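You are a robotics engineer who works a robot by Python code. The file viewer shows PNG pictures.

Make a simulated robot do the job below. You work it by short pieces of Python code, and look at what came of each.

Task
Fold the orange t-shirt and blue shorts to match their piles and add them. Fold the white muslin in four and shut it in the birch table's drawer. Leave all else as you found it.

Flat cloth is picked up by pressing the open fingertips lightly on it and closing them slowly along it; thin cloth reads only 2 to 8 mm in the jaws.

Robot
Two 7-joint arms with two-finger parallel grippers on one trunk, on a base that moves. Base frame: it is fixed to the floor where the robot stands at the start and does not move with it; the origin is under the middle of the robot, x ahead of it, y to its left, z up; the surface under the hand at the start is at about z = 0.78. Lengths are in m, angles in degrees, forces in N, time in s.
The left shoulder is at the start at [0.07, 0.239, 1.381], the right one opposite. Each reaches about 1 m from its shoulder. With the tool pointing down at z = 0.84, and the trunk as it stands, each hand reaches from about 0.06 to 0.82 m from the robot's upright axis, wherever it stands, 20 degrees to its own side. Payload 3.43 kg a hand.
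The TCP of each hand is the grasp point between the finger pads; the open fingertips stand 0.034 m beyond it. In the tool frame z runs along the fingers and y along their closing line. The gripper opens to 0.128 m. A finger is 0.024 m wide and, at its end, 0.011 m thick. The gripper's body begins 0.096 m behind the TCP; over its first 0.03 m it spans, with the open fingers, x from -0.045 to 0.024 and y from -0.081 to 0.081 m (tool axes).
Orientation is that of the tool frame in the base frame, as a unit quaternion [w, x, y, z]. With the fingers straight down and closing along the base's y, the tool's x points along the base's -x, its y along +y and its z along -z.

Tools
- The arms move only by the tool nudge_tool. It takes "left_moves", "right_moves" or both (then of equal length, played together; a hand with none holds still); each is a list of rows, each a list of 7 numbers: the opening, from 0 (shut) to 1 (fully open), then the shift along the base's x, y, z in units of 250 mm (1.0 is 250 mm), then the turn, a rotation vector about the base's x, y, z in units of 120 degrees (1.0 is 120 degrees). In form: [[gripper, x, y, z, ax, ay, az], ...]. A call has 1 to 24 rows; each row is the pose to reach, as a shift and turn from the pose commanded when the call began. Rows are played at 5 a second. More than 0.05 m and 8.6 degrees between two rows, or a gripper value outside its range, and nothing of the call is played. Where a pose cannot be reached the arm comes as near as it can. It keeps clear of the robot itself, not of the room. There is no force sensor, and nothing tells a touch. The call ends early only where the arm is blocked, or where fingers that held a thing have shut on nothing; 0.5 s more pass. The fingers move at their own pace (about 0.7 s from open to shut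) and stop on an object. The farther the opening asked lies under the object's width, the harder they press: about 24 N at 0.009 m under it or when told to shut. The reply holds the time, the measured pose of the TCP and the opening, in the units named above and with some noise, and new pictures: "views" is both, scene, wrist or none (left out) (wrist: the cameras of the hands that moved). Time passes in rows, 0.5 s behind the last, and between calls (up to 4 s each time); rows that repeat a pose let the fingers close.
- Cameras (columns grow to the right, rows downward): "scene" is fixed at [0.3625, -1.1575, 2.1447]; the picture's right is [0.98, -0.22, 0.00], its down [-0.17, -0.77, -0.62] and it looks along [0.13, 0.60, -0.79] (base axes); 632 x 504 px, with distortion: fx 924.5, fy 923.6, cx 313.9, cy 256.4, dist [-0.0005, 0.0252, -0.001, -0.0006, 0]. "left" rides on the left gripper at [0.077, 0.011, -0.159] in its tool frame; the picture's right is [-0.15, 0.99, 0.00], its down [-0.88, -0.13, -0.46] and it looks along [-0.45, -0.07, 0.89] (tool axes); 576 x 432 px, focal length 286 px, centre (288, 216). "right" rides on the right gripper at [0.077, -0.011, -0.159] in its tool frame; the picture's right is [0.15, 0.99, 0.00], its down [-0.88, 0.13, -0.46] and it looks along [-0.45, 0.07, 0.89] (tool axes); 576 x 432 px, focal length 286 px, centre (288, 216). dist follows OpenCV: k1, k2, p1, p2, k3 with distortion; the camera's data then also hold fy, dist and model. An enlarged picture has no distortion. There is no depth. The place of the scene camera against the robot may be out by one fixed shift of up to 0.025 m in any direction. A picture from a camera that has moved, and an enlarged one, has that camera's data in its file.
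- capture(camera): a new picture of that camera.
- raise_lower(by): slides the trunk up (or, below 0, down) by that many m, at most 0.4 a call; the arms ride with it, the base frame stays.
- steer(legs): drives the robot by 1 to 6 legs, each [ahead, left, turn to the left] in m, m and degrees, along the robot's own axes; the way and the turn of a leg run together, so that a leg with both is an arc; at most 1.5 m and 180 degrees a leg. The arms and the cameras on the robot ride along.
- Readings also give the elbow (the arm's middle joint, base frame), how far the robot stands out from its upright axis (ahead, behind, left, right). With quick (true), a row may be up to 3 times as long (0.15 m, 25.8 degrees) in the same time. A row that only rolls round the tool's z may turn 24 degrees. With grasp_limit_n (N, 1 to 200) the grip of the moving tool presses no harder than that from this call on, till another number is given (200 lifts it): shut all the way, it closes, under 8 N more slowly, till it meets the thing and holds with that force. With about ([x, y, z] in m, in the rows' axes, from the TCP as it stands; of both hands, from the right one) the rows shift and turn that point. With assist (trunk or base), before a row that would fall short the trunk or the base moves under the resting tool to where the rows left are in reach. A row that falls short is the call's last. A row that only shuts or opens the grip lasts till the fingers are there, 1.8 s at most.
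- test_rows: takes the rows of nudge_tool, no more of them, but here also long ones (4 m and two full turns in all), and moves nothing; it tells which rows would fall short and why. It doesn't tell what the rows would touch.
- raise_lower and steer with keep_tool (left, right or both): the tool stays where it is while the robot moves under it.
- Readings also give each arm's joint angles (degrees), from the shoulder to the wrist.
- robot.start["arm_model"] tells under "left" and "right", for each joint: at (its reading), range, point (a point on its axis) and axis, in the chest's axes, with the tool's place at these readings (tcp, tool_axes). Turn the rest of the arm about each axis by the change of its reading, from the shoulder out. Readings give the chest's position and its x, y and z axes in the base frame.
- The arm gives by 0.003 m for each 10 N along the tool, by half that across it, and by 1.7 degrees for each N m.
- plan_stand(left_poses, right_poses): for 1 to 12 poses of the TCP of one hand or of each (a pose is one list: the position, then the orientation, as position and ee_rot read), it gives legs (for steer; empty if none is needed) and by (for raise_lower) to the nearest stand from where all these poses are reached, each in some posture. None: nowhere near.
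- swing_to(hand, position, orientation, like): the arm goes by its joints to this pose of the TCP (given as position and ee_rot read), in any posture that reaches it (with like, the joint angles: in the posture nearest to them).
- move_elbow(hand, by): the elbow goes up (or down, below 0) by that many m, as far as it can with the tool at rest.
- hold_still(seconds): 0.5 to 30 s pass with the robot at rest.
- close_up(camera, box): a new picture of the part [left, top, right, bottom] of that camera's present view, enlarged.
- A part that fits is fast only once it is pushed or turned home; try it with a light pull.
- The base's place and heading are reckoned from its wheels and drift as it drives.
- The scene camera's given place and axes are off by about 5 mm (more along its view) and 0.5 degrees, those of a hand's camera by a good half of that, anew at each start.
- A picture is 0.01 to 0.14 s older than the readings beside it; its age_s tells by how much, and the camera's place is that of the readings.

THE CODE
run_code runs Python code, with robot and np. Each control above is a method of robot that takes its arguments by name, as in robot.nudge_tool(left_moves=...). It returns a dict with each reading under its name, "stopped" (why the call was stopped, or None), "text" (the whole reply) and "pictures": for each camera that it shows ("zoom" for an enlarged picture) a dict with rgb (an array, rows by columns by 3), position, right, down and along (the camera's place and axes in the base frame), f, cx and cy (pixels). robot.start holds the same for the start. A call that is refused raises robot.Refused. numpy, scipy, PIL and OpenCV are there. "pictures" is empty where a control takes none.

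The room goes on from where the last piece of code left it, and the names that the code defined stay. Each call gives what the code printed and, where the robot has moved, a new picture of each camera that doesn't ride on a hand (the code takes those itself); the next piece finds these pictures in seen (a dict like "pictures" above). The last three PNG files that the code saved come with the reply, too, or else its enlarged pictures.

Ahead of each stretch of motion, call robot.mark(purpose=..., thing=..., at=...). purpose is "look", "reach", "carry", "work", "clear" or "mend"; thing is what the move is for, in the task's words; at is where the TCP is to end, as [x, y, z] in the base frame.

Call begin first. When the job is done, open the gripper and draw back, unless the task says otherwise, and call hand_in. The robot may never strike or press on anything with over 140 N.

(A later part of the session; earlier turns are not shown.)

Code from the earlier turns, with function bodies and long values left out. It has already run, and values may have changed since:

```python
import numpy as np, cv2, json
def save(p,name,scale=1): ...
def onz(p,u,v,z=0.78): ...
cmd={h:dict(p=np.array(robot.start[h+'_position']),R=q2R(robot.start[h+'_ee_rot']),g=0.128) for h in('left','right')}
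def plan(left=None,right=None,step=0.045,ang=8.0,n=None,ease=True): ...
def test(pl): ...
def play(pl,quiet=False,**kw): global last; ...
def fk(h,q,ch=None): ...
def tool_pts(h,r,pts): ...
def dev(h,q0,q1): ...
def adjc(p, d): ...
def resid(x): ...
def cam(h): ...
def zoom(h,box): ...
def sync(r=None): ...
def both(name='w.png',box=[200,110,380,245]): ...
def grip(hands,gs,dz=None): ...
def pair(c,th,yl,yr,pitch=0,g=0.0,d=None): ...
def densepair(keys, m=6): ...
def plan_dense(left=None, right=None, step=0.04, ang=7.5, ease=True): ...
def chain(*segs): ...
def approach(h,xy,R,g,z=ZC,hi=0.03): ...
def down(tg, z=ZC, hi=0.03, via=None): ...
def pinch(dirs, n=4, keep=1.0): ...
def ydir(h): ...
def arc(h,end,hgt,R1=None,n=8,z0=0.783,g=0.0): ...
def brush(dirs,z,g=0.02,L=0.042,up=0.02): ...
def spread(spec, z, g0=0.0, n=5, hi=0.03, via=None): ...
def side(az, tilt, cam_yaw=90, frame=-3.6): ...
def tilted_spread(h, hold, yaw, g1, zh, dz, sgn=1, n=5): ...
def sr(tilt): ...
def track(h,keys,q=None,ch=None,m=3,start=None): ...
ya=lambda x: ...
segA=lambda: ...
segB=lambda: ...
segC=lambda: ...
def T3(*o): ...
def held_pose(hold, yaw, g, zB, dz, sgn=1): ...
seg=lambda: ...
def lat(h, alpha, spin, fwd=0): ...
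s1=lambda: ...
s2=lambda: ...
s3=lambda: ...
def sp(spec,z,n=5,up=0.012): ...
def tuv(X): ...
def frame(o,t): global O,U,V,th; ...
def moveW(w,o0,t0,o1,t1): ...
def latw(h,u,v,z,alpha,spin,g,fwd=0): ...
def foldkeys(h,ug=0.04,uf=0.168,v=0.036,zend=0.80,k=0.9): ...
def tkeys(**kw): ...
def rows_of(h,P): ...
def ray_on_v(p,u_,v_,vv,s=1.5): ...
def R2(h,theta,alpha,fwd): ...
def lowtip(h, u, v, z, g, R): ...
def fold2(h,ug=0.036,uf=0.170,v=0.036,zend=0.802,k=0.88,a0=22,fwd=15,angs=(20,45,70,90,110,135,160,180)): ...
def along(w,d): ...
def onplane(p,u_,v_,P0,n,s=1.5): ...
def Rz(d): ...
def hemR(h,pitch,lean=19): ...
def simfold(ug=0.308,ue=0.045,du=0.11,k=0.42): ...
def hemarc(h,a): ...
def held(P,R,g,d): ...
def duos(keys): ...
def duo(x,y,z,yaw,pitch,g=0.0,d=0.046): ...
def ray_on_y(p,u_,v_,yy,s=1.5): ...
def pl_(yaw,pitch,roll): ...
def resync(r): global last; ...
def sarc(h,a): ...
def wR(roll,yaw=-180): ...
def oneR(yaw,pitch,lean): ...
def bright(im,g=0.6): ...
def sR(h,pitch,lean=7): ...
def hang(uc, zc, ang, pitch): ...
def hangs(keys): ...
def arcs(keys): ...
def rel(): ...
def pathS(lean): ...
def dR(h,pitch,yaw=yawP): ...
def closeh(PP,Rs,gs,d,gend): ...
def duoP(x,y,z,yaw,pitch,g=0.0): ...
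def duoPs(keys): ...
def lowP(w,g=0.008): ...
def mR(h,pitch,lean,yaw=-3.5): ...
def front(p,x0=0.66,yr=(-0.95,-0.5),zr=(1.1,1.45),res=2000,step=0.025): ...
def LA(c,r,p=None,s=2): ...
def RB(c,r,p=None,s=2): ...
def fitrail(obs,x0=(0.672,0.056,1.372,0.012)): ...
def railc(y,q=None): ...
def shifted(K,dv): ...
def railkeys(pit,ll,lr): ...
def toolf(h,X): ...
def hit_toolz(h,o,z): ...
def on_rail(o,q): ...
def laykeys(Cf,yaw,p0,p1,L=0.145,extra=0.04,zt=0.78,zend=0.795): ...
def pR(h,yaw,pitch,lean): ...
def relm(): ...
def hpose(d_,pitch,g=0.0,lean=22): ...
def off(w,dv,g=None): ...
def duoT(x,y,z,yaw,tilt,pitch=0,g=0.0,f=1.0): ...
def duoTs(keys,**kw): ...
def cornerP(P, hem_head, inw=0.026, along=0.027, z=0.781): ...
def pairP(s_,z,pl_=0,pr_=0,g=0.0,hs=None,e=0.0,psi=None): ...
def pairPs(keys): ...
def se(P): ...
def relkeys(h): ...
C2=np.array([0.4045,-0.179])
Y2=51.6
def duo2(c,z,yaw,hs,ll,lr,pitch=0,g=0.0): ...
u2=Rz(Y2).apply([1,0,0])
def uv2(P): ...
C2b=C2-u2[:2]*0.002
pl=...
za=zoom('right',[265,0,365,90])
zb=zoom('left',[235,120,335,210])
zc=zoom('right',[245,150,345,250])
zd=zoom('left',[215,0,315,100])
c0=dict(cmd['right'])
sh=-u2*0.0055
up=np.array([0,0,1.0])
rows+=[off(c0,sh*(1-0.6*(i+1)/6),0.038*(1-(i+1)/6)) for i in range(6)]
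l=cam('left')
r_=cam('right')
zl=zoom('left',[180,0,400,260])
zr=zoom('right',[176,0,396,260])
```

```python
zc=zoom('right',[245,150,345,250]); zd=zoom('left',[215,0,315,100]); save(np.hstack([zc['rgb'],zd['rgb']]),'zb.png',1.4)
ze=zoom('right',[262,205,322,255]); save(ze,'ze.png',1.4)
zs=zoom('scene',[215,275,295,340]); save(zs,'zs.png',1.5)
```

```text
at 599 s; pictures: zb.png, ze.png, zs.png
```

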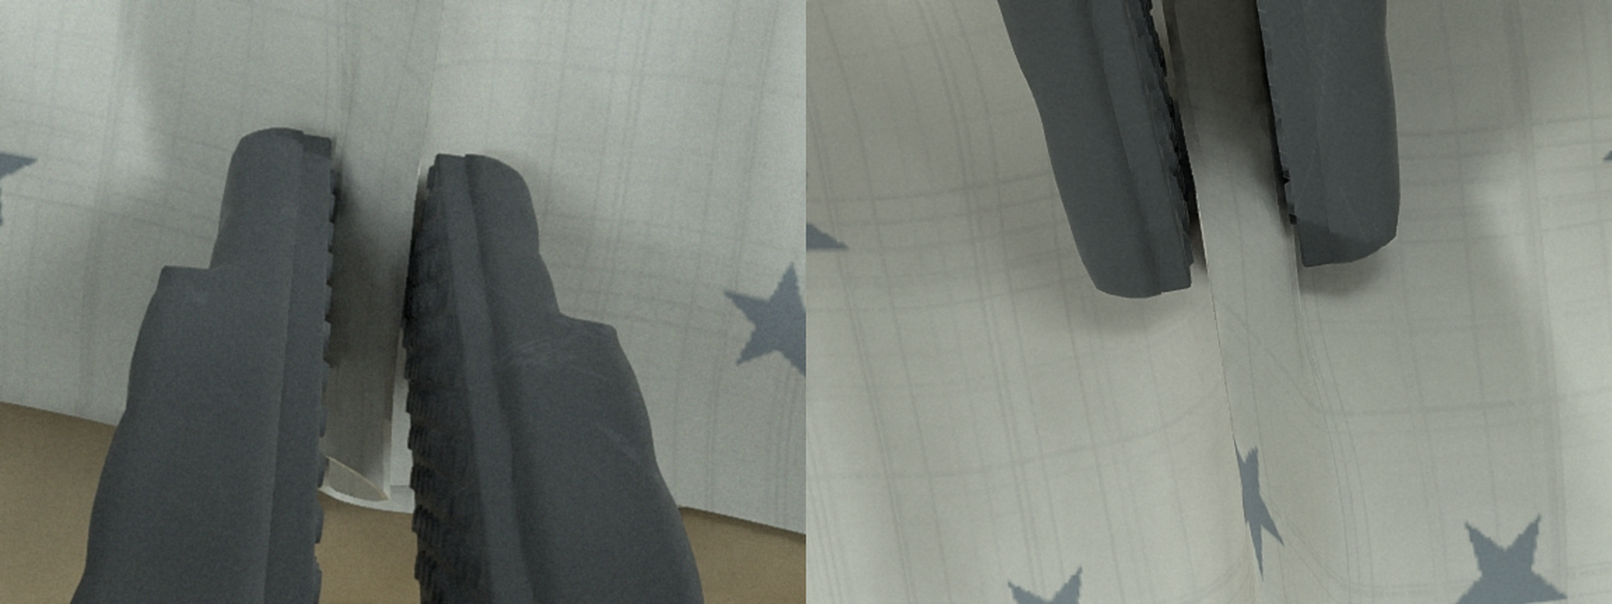

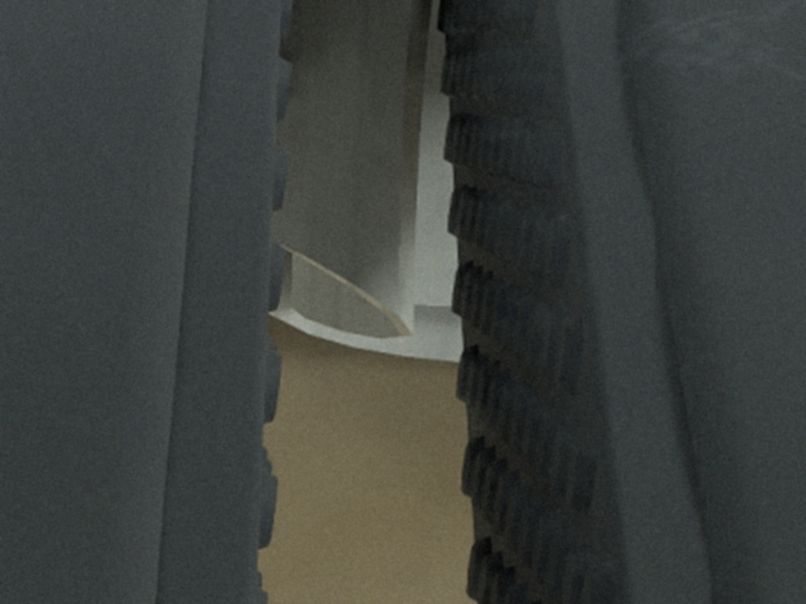

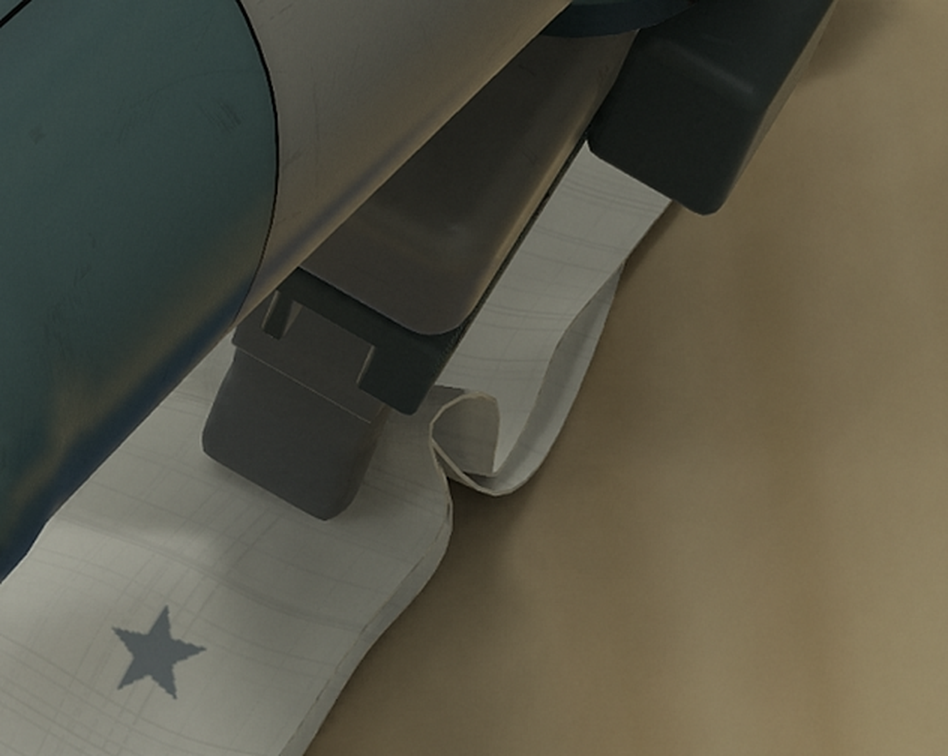

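```python
c0=dict(cmd['right']); sh=u2*0.0024
rows=[off(c0,up*0.002,0.017),off(c0,up*0.008+sh*0.2,0.021),off(c0,up*0.012+sh,0.040),off(c0,up*0.006+sh,0.040),off(c0,up*0.001+sh,0.040),off(c0,sh,0.040)]
rows+=[off(c0,sh,0.040*(1-(i+1)/6)) for i in range(6)]
robot.mark(purpose='mend',thing='white muslin',at=list(rows[-1]['p']))
r=play({'right':rows})
l=cam('left'); r_=cam('right')
zl=zoom('left',[180,0,400,260]); zr=zoom('right',[176,0,396,260]); save(np.hstack([zl['rgb'],zr['rgb']]),'z.png',1.4)
zs=zoom('scene',[215,275,295,340]); save(zs,'zs.png',1.5)
```

```text
left tip [ 0.361  -0.1454  0.7849] err mm [0.6 1.1 2.8] deg 0.4 gap 0.0027 elbow [0.185, 0.224, 1.062] q [39.0, 18.3, -77.2, 99.1, -148.7, 77.0, 37.3]
right tip [ 0.4476 -0.2112  0.7854] err mm [1.  3.2 3.4] deg 0.4 gap 0.0027 elbow [0.264, -0.473, 1.157] q [56.6, 19.7, -82.2, 65.1, -100.9, 74.9, -99.0]
t 602.9 stopped None chest [-0.1496, -0.1193, 1.3809]
at 603 s; pictures: scene, z.png, zs.png
```

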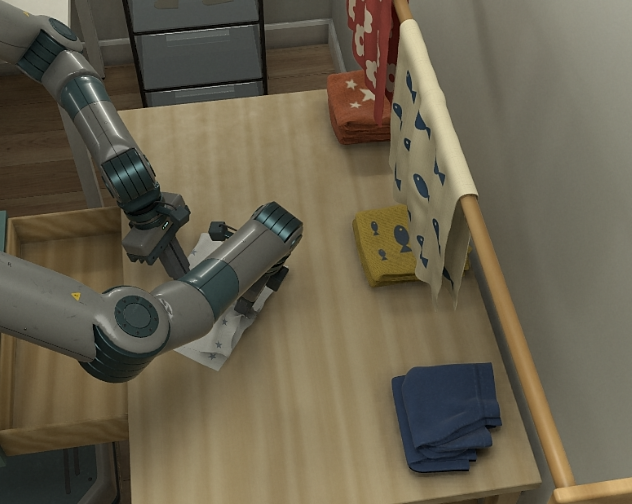

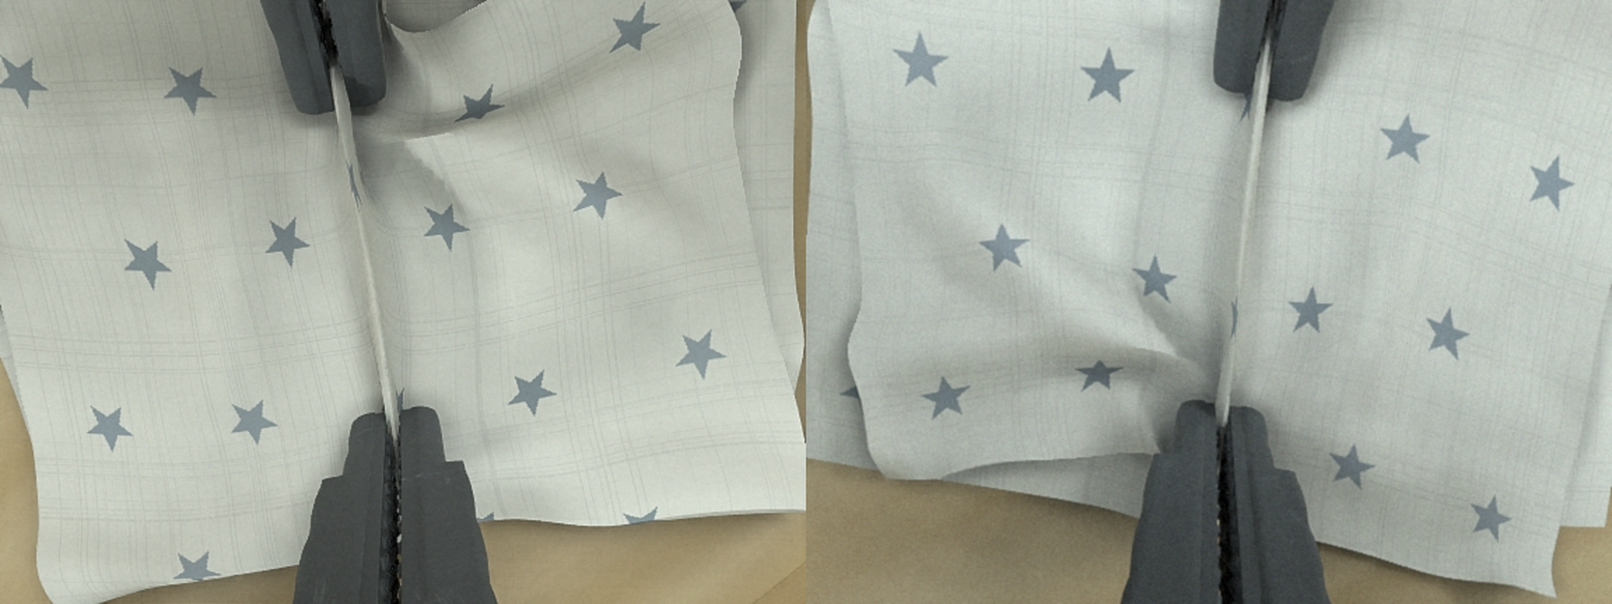

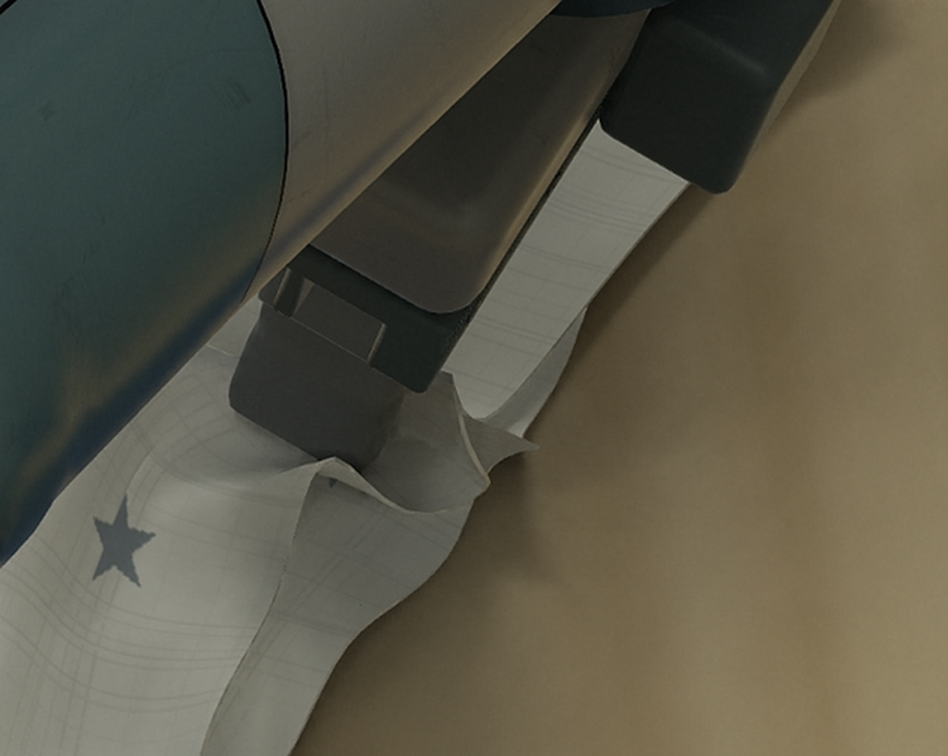

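```python
HS2=0.0545
ks=[duo2(C2b,0.80,Y2,HS2,17,16),duo2(C2b,0.87,Y2,HS2,17,16)]
pl=plan(**{h:[k[h] for k in ks] for h in('left','right')},step=0.022)
robot.mark(purpose='work',thing='white muslin',at=list(pl['left'][-1]['p']))
r=play(pl)
l=cam('left'); r_=cam('right')
save(np.hstack([l['rgb'],r_['rgb']]),'lr.png',1.4)
zs=zoom('scene',[170,235,310,355]); save(zs,'zs.png',1.5)
```

```text
left tip [ 0.3616 -0.1451  0.8698] err mm [ 1.   1.6 -0.2] deg 0.1 gap 0.0027 elbow [0.211, 0.229, 1.0869] q [43.8, 19.0, -74.0, 109.1, -143.4, 87.9, 40.3]
right tip [ 0.4465 -0.2124  0.8697] err mm [ 0.5  2.  -0.3] deg 0.1 gap 0.0027 elbow [0.275, -0.503, 1.195] q [61.9, 23.9, -81.0, 76.8, -98.4, 81.5, -91.4]
t 604.7 stopped None chest [-0.1477, -0.1195, 1.3808]
at 605 s; pictures: scene, lr.png, zs.png
```

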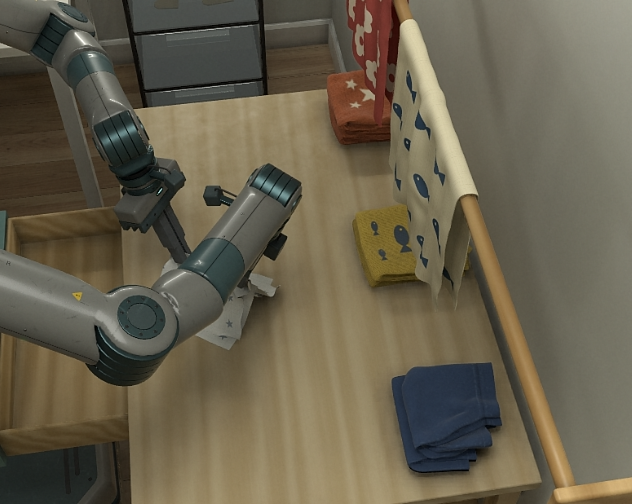

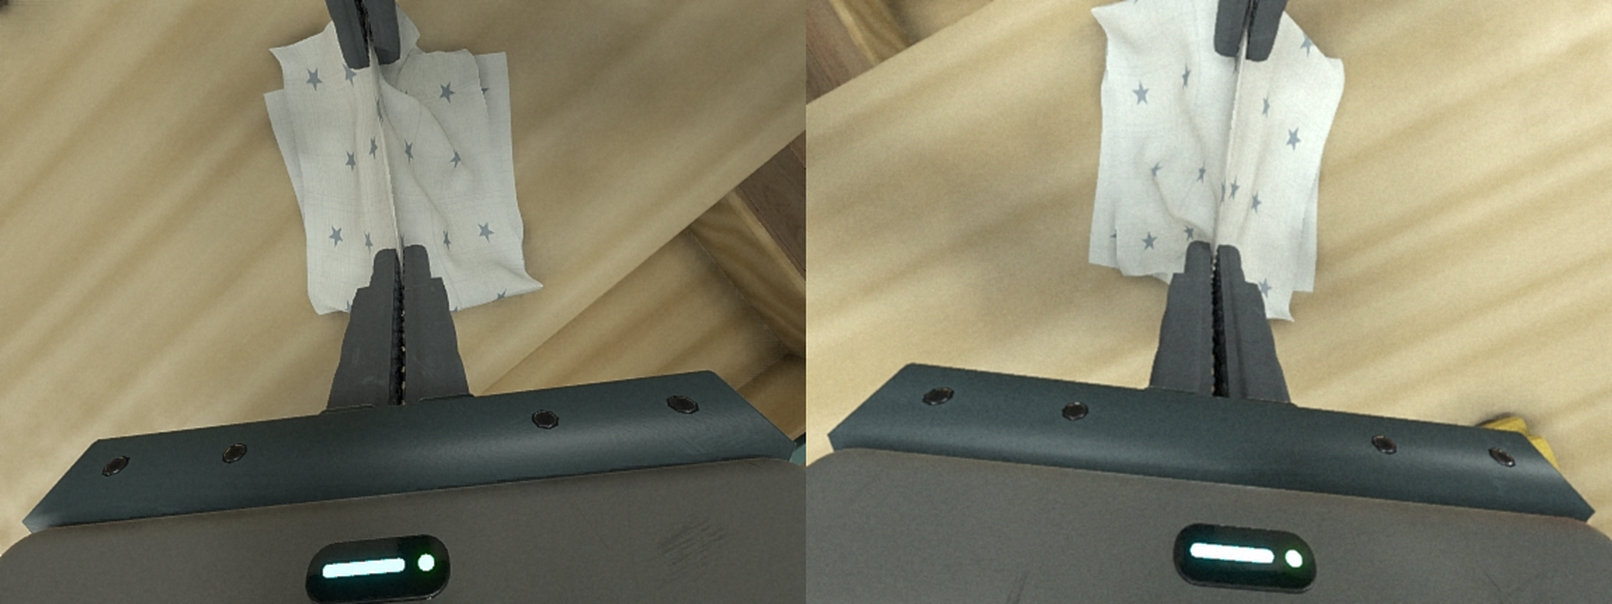

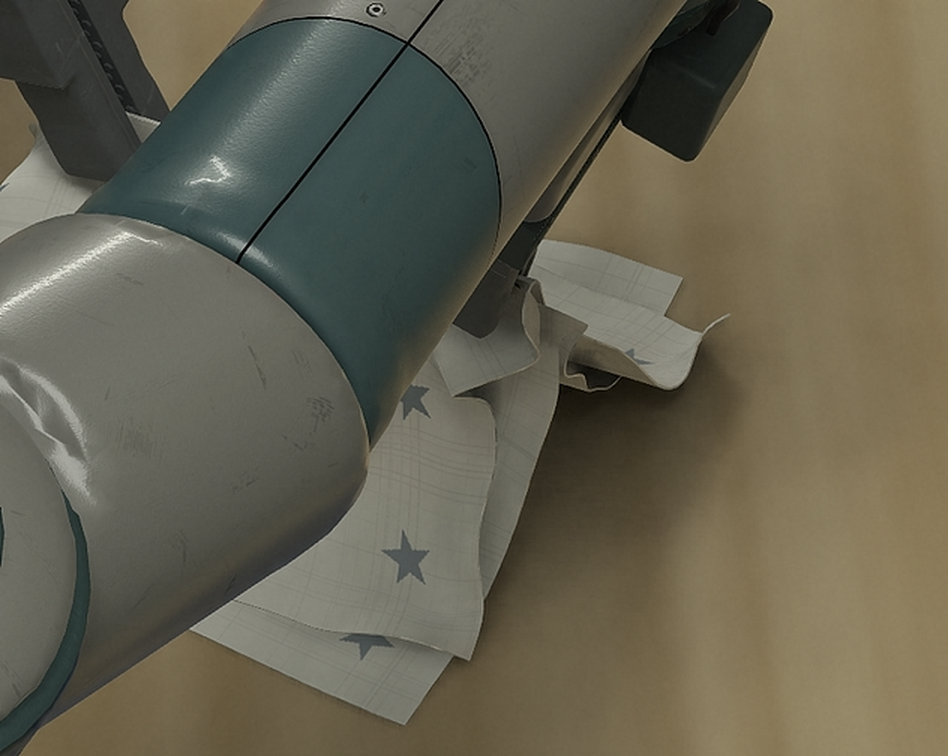

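```python
ks=[duo2(C2b,0.935,Y2-2,HS2,17,16),duo2([0.37,-0.165],0.955,Y2-16,HS2,17,16),duo2([0.29,-0.13],0.955,12,HS2,17,16),duo2([0.215,-0.11],0.935,-3.6,HS2,17,16)]
pl=plan(**{h:[k[h] for k in ks] for h in('left','right')},step=0.025,ang=6)
t=test(pl)
if 'every row' in t['text']:
    robot.mark(purpose='carry',thing='white muslin',at=list(pl['left'][-1]['p']))
    r=play(pl)
    s=cam('scene');l=cam('left'); r_=cam('right')
    save(np.hstack([l['rgb'],r_['rgb']]),'lr.png',1.4)
    zs=zoom('scene',[0,160,240,400]); save(zs,'zs.png',1.7)
```

```text
15 rows: every row is in reach
left tip [ 0.2188 -0.0534  0.9345] err mm [ 0.4  2.5 -0.6] deg 0.5 gap 0.0027 elbow [0.186, 0.361, 1.149] q [48.1, 38.4, -77.8, 134.1, -122.8, 83.3, -4.3]
right tip [ 0.2121 -0.1621  0.9353] err mm [0.6 2.4 0.3] deg 0.3 gap 0.0027 elbow [0.204, -0.569, 1.142] q [49.5, 33.6, -80.9, 134.9, -126.5, 86.8, 7.9]
t 608.3 stopped None chest [-0.149, -0.1189, 1.3808]
at 610 s; pictures: scene, lr.png, zs.png
```

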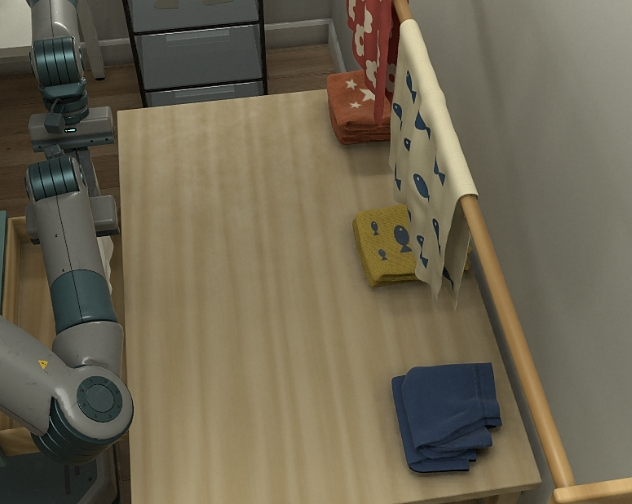

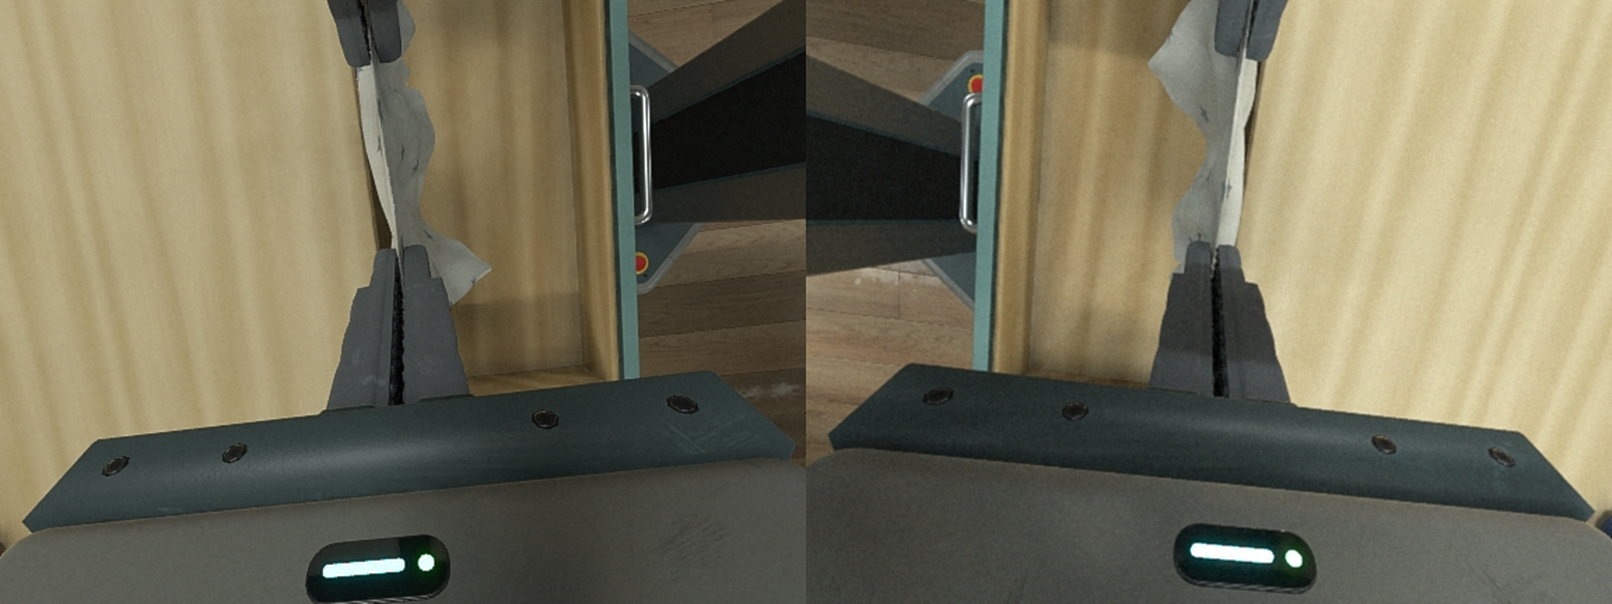

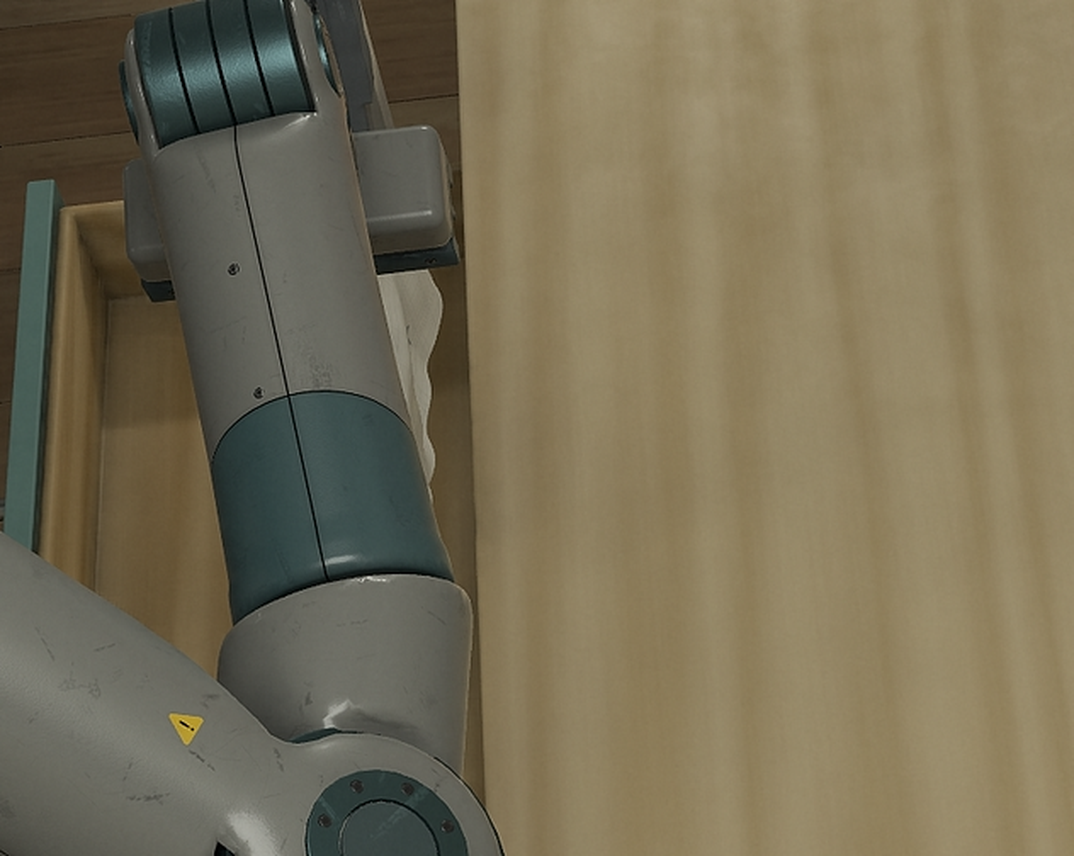

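```python
zl=zoom('left',[220,0,400,240]); zr=zoom('right',[200,0,380,240]); save(np.hstack([zl['rgb'],zr['rgb']]),'z.png',1.8)
print(zl['rgb'].shape)
X=T3((l,491,269,1.4),(r_,1148-806.4,63,1.4))
X=T3((l,435,135,1.4),(r_,1173-806.4,210,1.4))
# drawer floor corner (front-left) 
X=T3((l,584,366,1.4),(zs,107,297,1.7))
a=zoom('left',[340,180,480,290]); b=zoom('right',[100,170,240,290]); save(np.hstack([a['rgb'][:432],b['rgb'][:432]]),'d.png',1.4)
```

```text
(432, 576, 3)
[ 0.1603 -0.0339  0.8295] [0.0023 0.0023]
[ 0.186  -0.1343  0.8524] [0.0017 0.0017]
[0.0418 0.1232 0.6692] [0.0002 0.0002]
at 610 s; pictures: d.png
```

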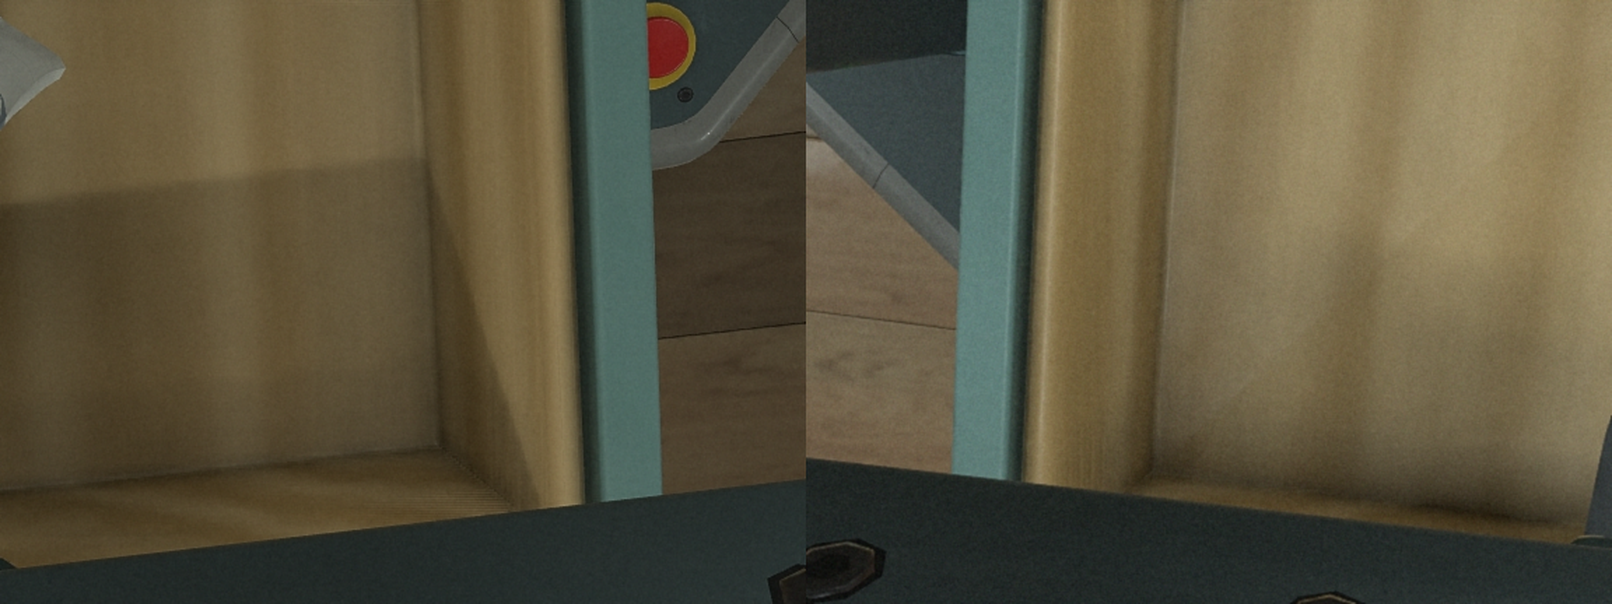

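View z.png

```text
The path z.png is not an absolute path, it should start with `/`. Maybe you meant /z.png?
```

```python
save(np.hstack([zl['rgb'],zr['rgb']]),'z3.png',1.6)
X=T3((a,441,447,1.4),(zs,107,297,1.7))
print(onz(b,(1155-806.4)/1.4,475/1.4,0.669))
import os;print(os.getcwd())
```

```text
[0.0422 0.1226 0.6696] [0.0005 0.0005]
[ 0.01498163 -0.33601544  0.669     ]
/workdir/runs/start0
at 610 s; pictures: z3.png
```

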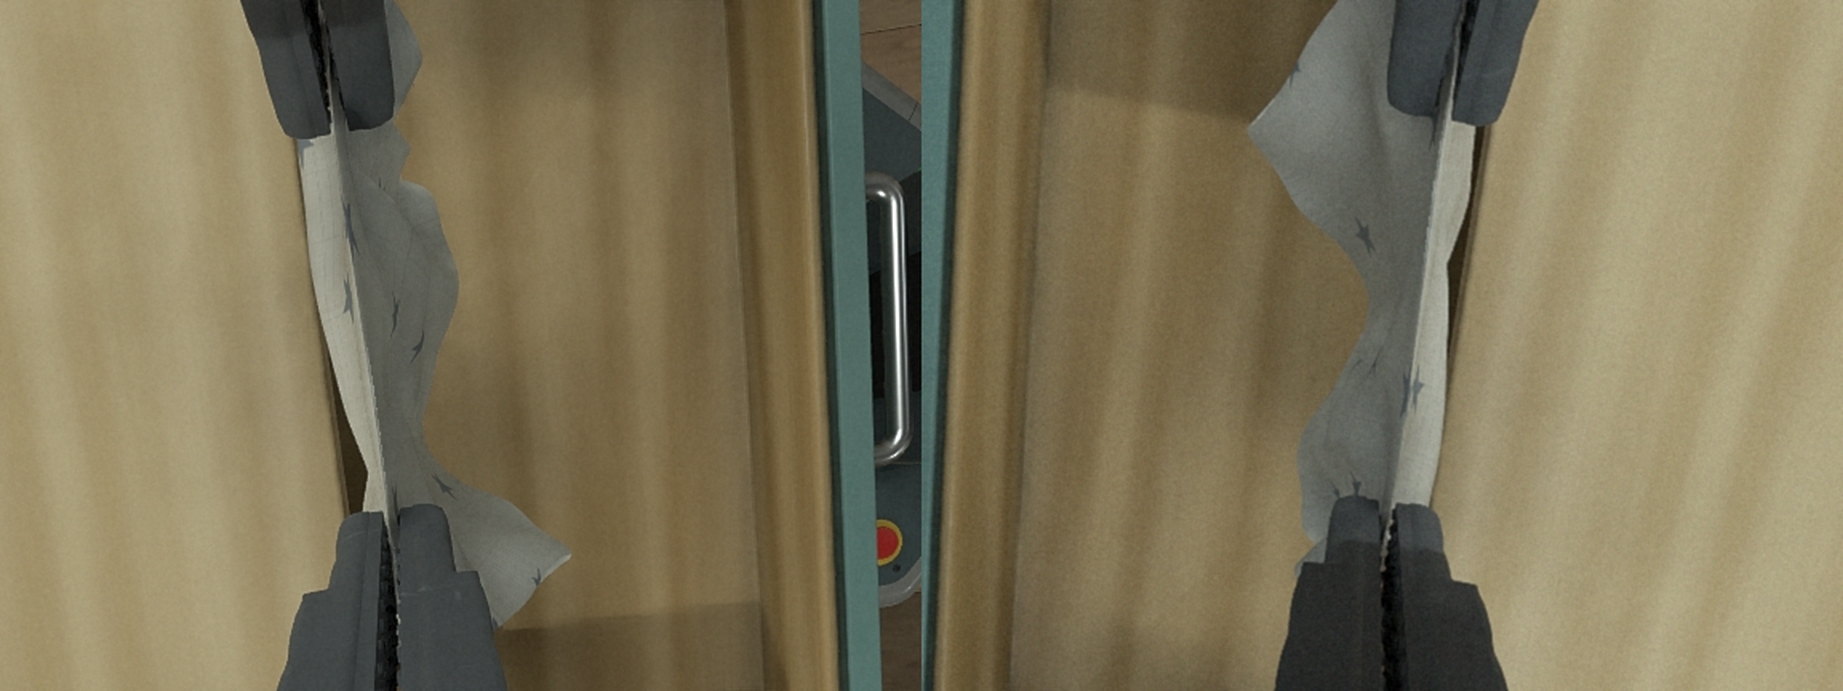

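```python
def dk(x,z,p,g=0.0,ll=17,lr=16,hs=None,y=None):
    y=-0.11-(x-0.215)*0.063 if y is None else y
    return duo2([x,y],z,-3.6,hs or HS2,ll,lr,p,g)
def dks(keys):
    K=[dk(*k) for k in keys]; return {h:[k[h] for k in K] for h in('left','right')}
for x0,p0,pe in[(0.08,0,15),(0.08,-5,15),(0.08,-10,12),(0.09,-5,20),(0.09,-5,25)]:
    print(x0,p0,pe,end=' ')
    tkeys(**dks([(0.15,0.90,p0/2),(x0+0.01,0.85,p0),(x0,0.815,p0),(x0+0.02,0.79,p0+2),(0.15,0.765,5),(0.205,0.71,pe*0.8),(0.23,0.683,pe),(0.21,0.75,pe),(0.19,0.83,pe/2)]))
```

```text
0.08 0 15 right hand would fall short: row 7, 8 (row 7: joint 5 at its end (1 is at the shoulder); short by 0.027 m and 2.0 degrees; another posture of the arm reaches the last pose; with assist the robot looks for a place from which the rows are in reach)
0.08 -5 15 right hand would fall short: row 7, 8 (row 7: joint 5 at its end (1 is at the shoulder); short by 0.027 m and 2.0 degrees; another posture of the arm reaches the last pose; with assist the robot looks for a place from which the rows are in reach)
0.08 -10 12 every row is in reach
0.09 -5 20 left hand would fall short: row 7, 8 (row 7: joint 5 at its end (1 is at the shoulder); short by 0.028 m and 3.0 degrees; another posture of the arm reaches the last pose; with assist the robot looks for a place from which the rows are in reach)
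right hand would fall short: row 6, 7, 8 (row 6: joint 5 at its end (1 is at the shoulder); short by 0.031 m and 5.0 degrees; another posture of the arm reaches the last pose; with assist the robot looks for a place from which the rows are in reach)
0.09 -5 25 left hand would fall short: row 6, 7, 8, 9 (row 6: joint 5 at its end (1 is at the shoulder); short by 0.023 m and 5.0 degrees; another posture of the arm reaches the last pose; with assist the robot looks for a place from which the rows are in reach)
right hand would fall short: row 6, 7, 8, 9 (row 6: joint 5 at its end (1 is at the shoulder); short by 0.044 m and 10.0 degrees; another posture of the arm reaches the last pose; with assist the robot looks for a place from which the rows are in reach)
at 610 s; pictures: scene
```

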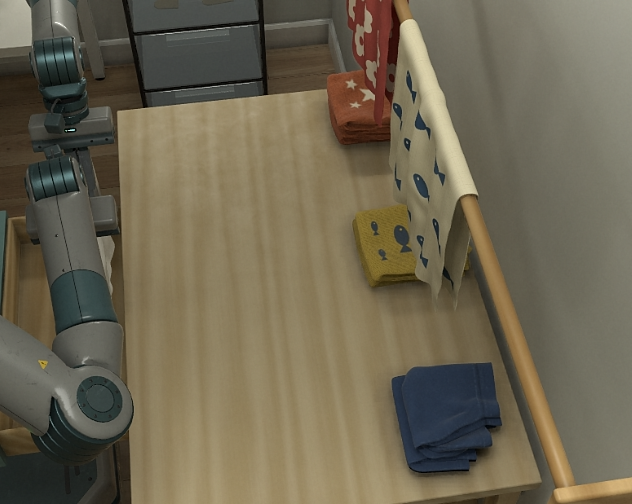

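```python
keys=[(0.16,0.905,-3),(0.105,0.862,-6),(0.074,0.824,-8),(0.076,0.799,-7),(0.115,0.787,-3),(0.16,0.757,4)]
pl=plan(**dks(keys),step=0.022)
t=test(pl)
if 'every row' in t['text']:
    robot.mark(purpose='carry',thing='white muslin',at=list(dk(0.222,0.682,10)['left']['p']))
    r=play(pl)
    s=cam('scene');l=cam('left'); r_=cam('right')
    zl=zoom('left',[200,0,500,260]); zr=zoom('right',[76,0,376,260]); save(np.hstack([zl['rgb'],zr['rgb']]),'z.png',1.5)
    zs=zoom('scene',[0,200,160,400]); save(zs,'zs.png',1.5)
```

```text
15 rows: every row is in reach
left tip [ 0.1636 -0.05    0.7564] err mm [ 0.2  2.3 -0.6] deg 0.2 gap 0.0027 elbow [0.099, 0.36, 1.075] q [30.4, 38.3, -87.6, 120.5, -149.1, 66.8, -9.5]
right tip [ 0.1565 -0.1586  0.7569] err mm [ 0.1  2.3 -0.1] deg 0.3 gap 0.0027 elbow [0.115, -0.566, 1.063] q [32.2, 33.2, -92.0, 120.7, -153.8, 71.2, 3.6]
t 613.6 stopped None chest [-0.1503, -0.1189, 1.3814]
at 614 s; pictures: scene, z.png, zs.png
```

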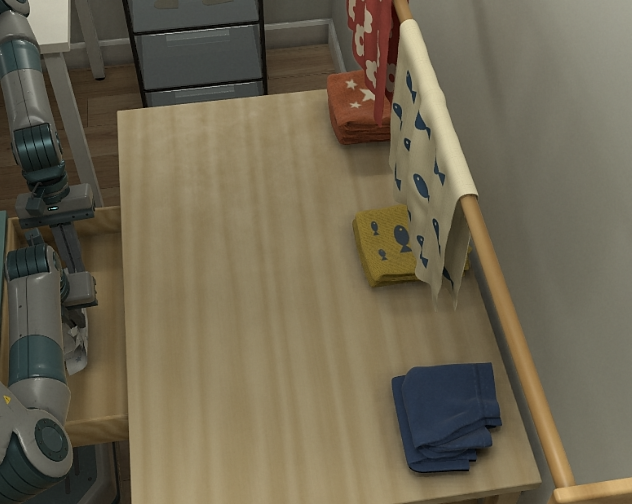

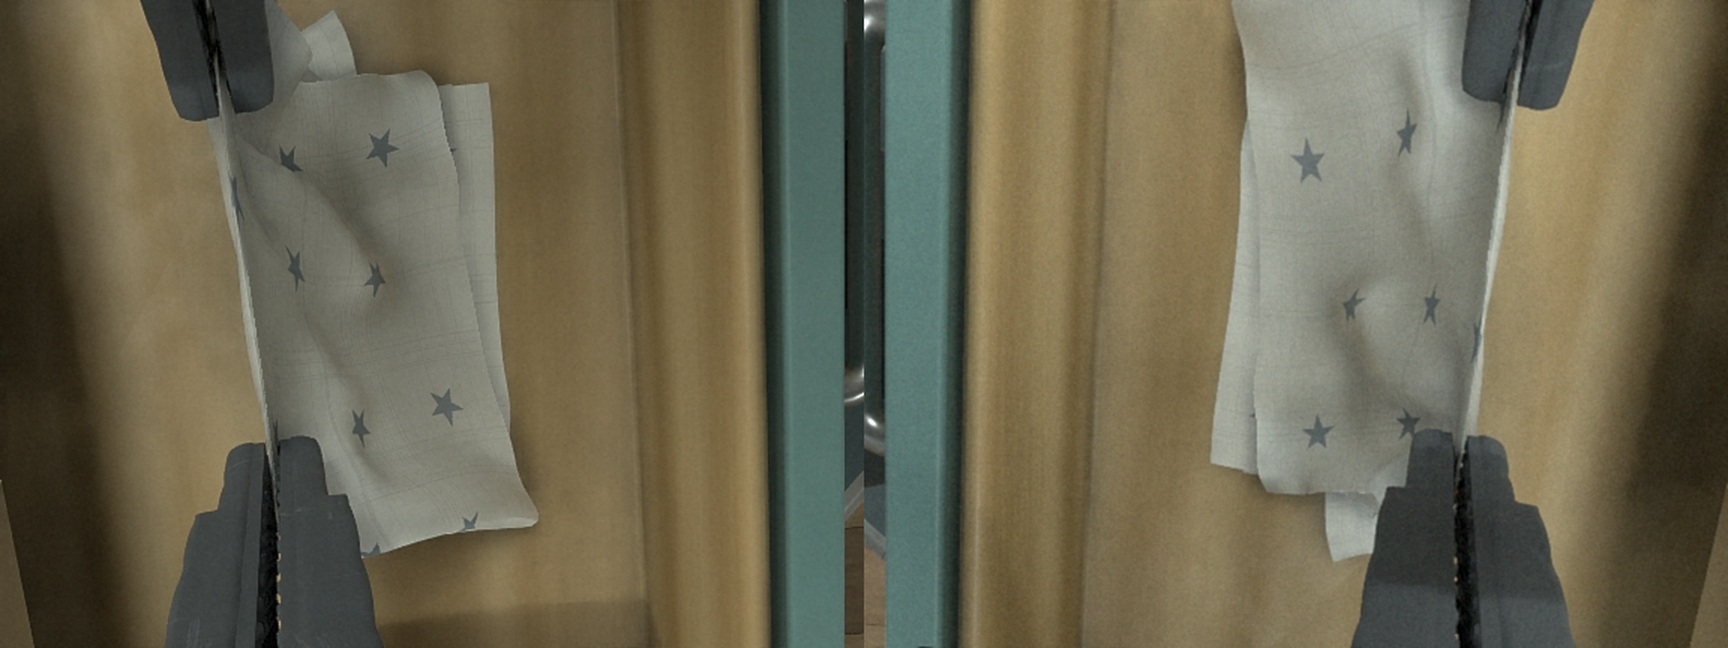

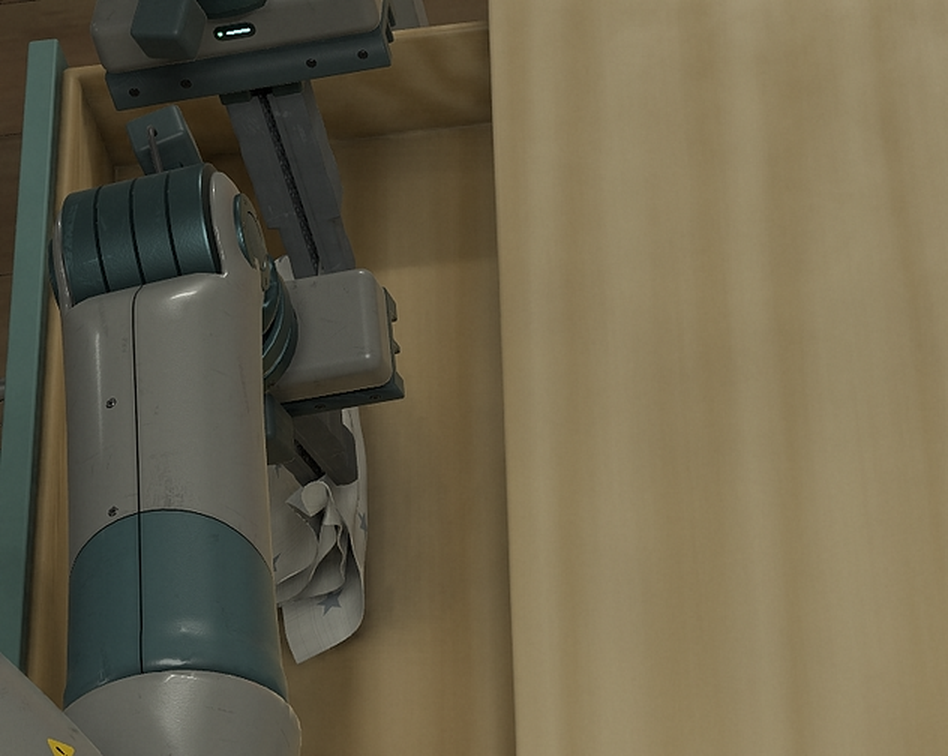

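```python
z0=zoom('scene',[45,315,105,385]); save(z0,'z0.png',1.3)
keys=[(0.195,0.722,8),(0.217,0.693,10),(0.221,0.684,10)]
pl=plan(**dks(keys),step=0.018)
t=test(pl)
if 'every row' in t['text']:
    r=play(pl)
    s=cam('scene');l=cam('left'); r_=cam('right')
    zl=zoom('left',[200,0,520,280]); zr=zoom('right',[56,0,376,280]); save(np.hstack([zl['rgb'],zr['rgb']]),'z.png',1.5)
    zs=zoom('scene',[20,250,160,400]); save(zs,'zs.png',1.5)
```

```text
7 rows: every row is in reach
left tip [ 0.2247 -0.0538  0.6842] err mm [0.4 2.4 0.2] deg 0.5 gap 0.0027 elbow [0.1, 0.335, 1.057] q [29.3, 34.4, -87.3, 104.8, -153.4, 54.8, -14.8]
right tip [ 0.2171 -0.1623  0.6853] err mm [-0.5  2.6  1.3] deg 0.4 gap 0.0027 elbow [0.116, -0.549, 1.052] q [31.6, 30.7, -92.8, 105.6, -159.4, 59.8, 0.2]
t 615.6 stopped None chest [-0.1504, -0.1189, 1.3803]
at 616 s; pictures: scene, z0.png, z.png, zs.png
```

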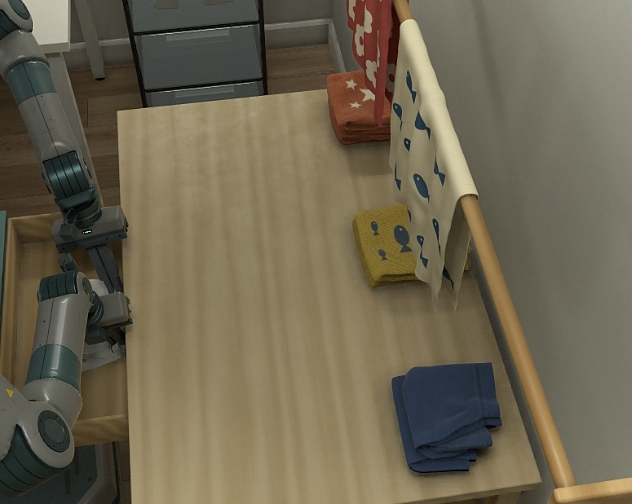

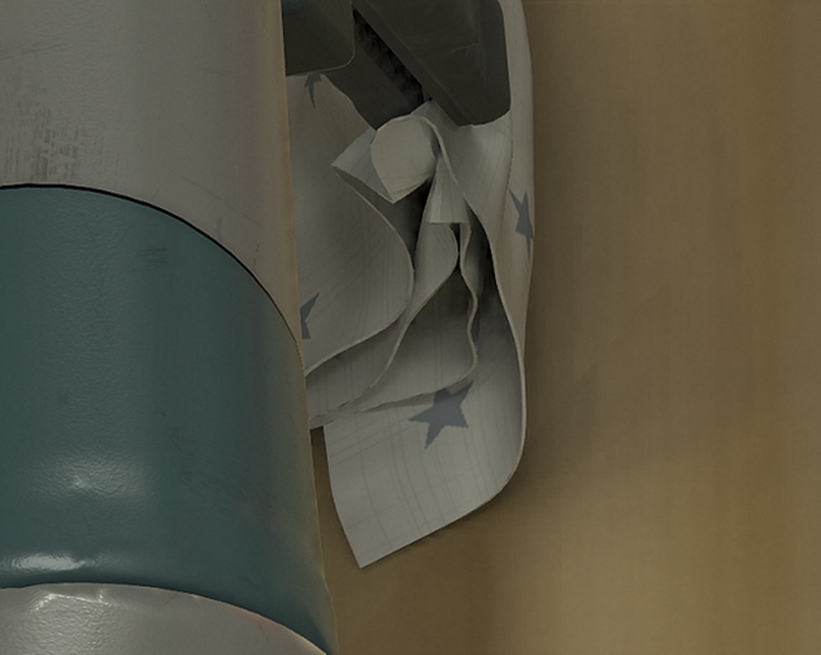

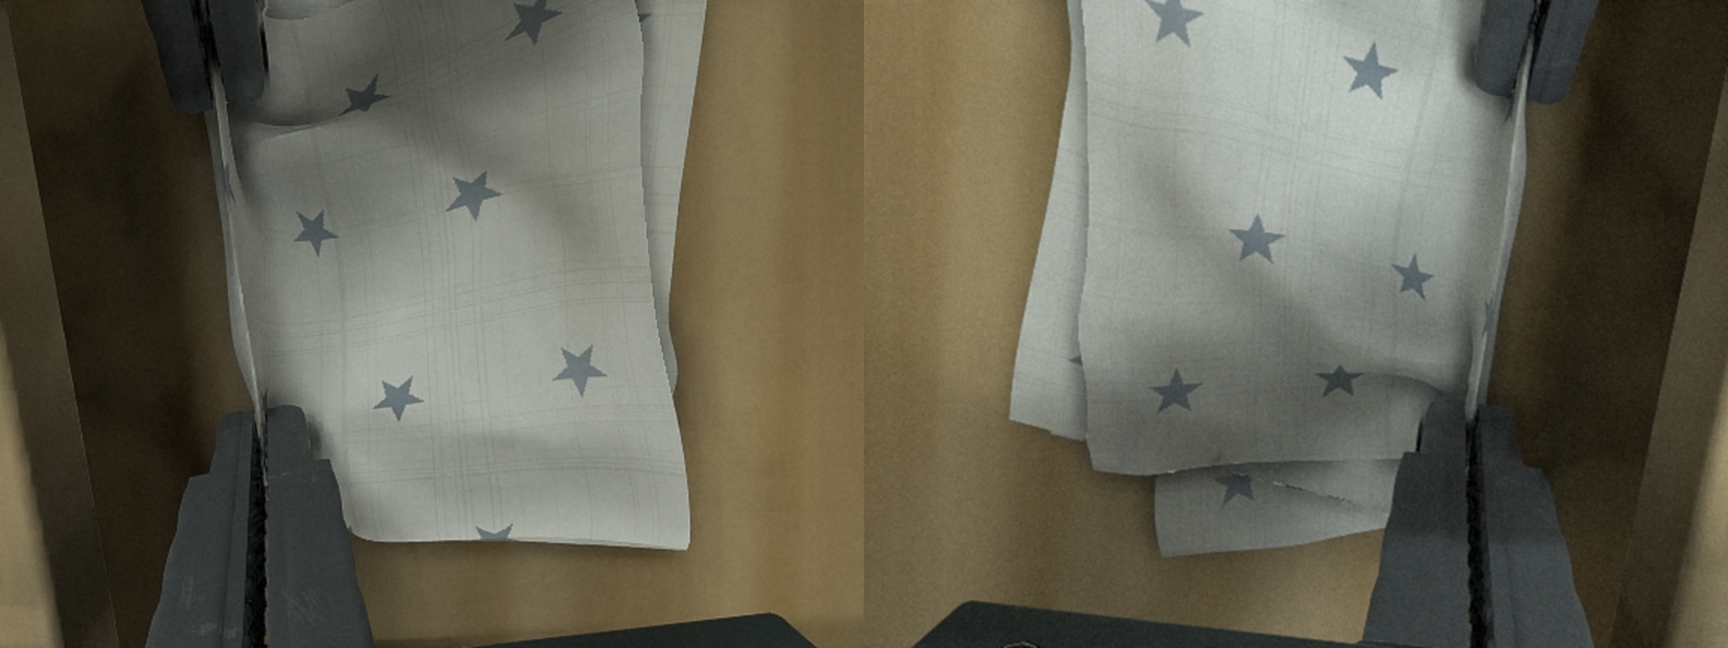

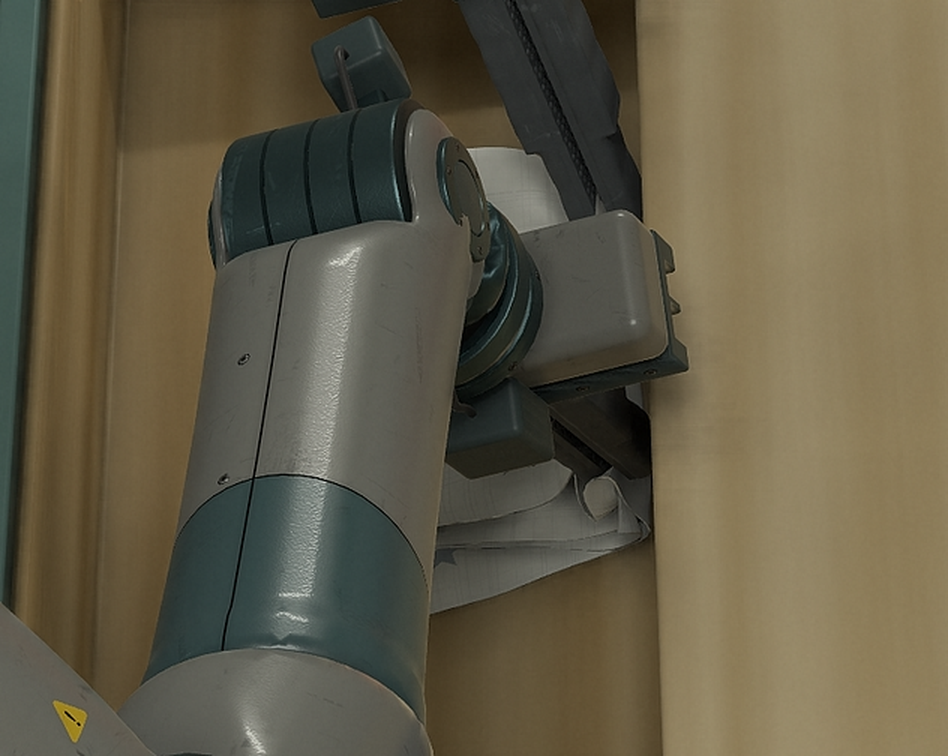

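```python
keys=[(0.220,0.685,10,0.012),(0.216,0.686,10,0.024),(0.211,0.692,10,0.034),(0.207,0.712,10,0.036),(0.198,0.745,9,0.036),(0.185,0.785,7,0.036),(0.172,0.815,5,0.036),(0.167,0.825,4,0.036)]
pl=dks(keys)
t=tkeys(**pl)
if 'every row' in t['text']:
    robot.mark(purpose='clear',thing='white muslin',at=list(pl['left'][-1]['p']))
    r=play(pl)
    s=cam('scene');l=cam('left'); r_=cam('right')
    zl=zoom('left',[170,20,450,280]); zr=zoom('right',[126,20,406,280]); save(np.hstack([zl['rgb'],zr['rgb']]),'z.png',1.5)
    zs=zoom('scene',[20,250,160,400]); save(zs,'zs.png',1.5)
```

```text
every row is in reach
left tip [ 0.1707 -0.05    0.8245] err mm [ 0.3  2.6 -0.5] deg 0.2 gap 0.0367 elbow [0.119, 0.366, 1.093] q [34.5, 39.3, -84.9, 129.9, -144.6, 75.3, -6.5]
right tip [ 0.1637 -0.1595  0.8252] err mm [-0.   2.   0.2] deg 0.4 gap 0.0367 elbow [0.139, -0.57, 1.081] q [36.6, 33.9, -89.9, 130.2, -149.5, 79.9, 6.8]
t 617.8 stopped None chest [-0.15, -0.1189, 1.381]
at 618 s; pictures: scene, z.png, zs.png
```

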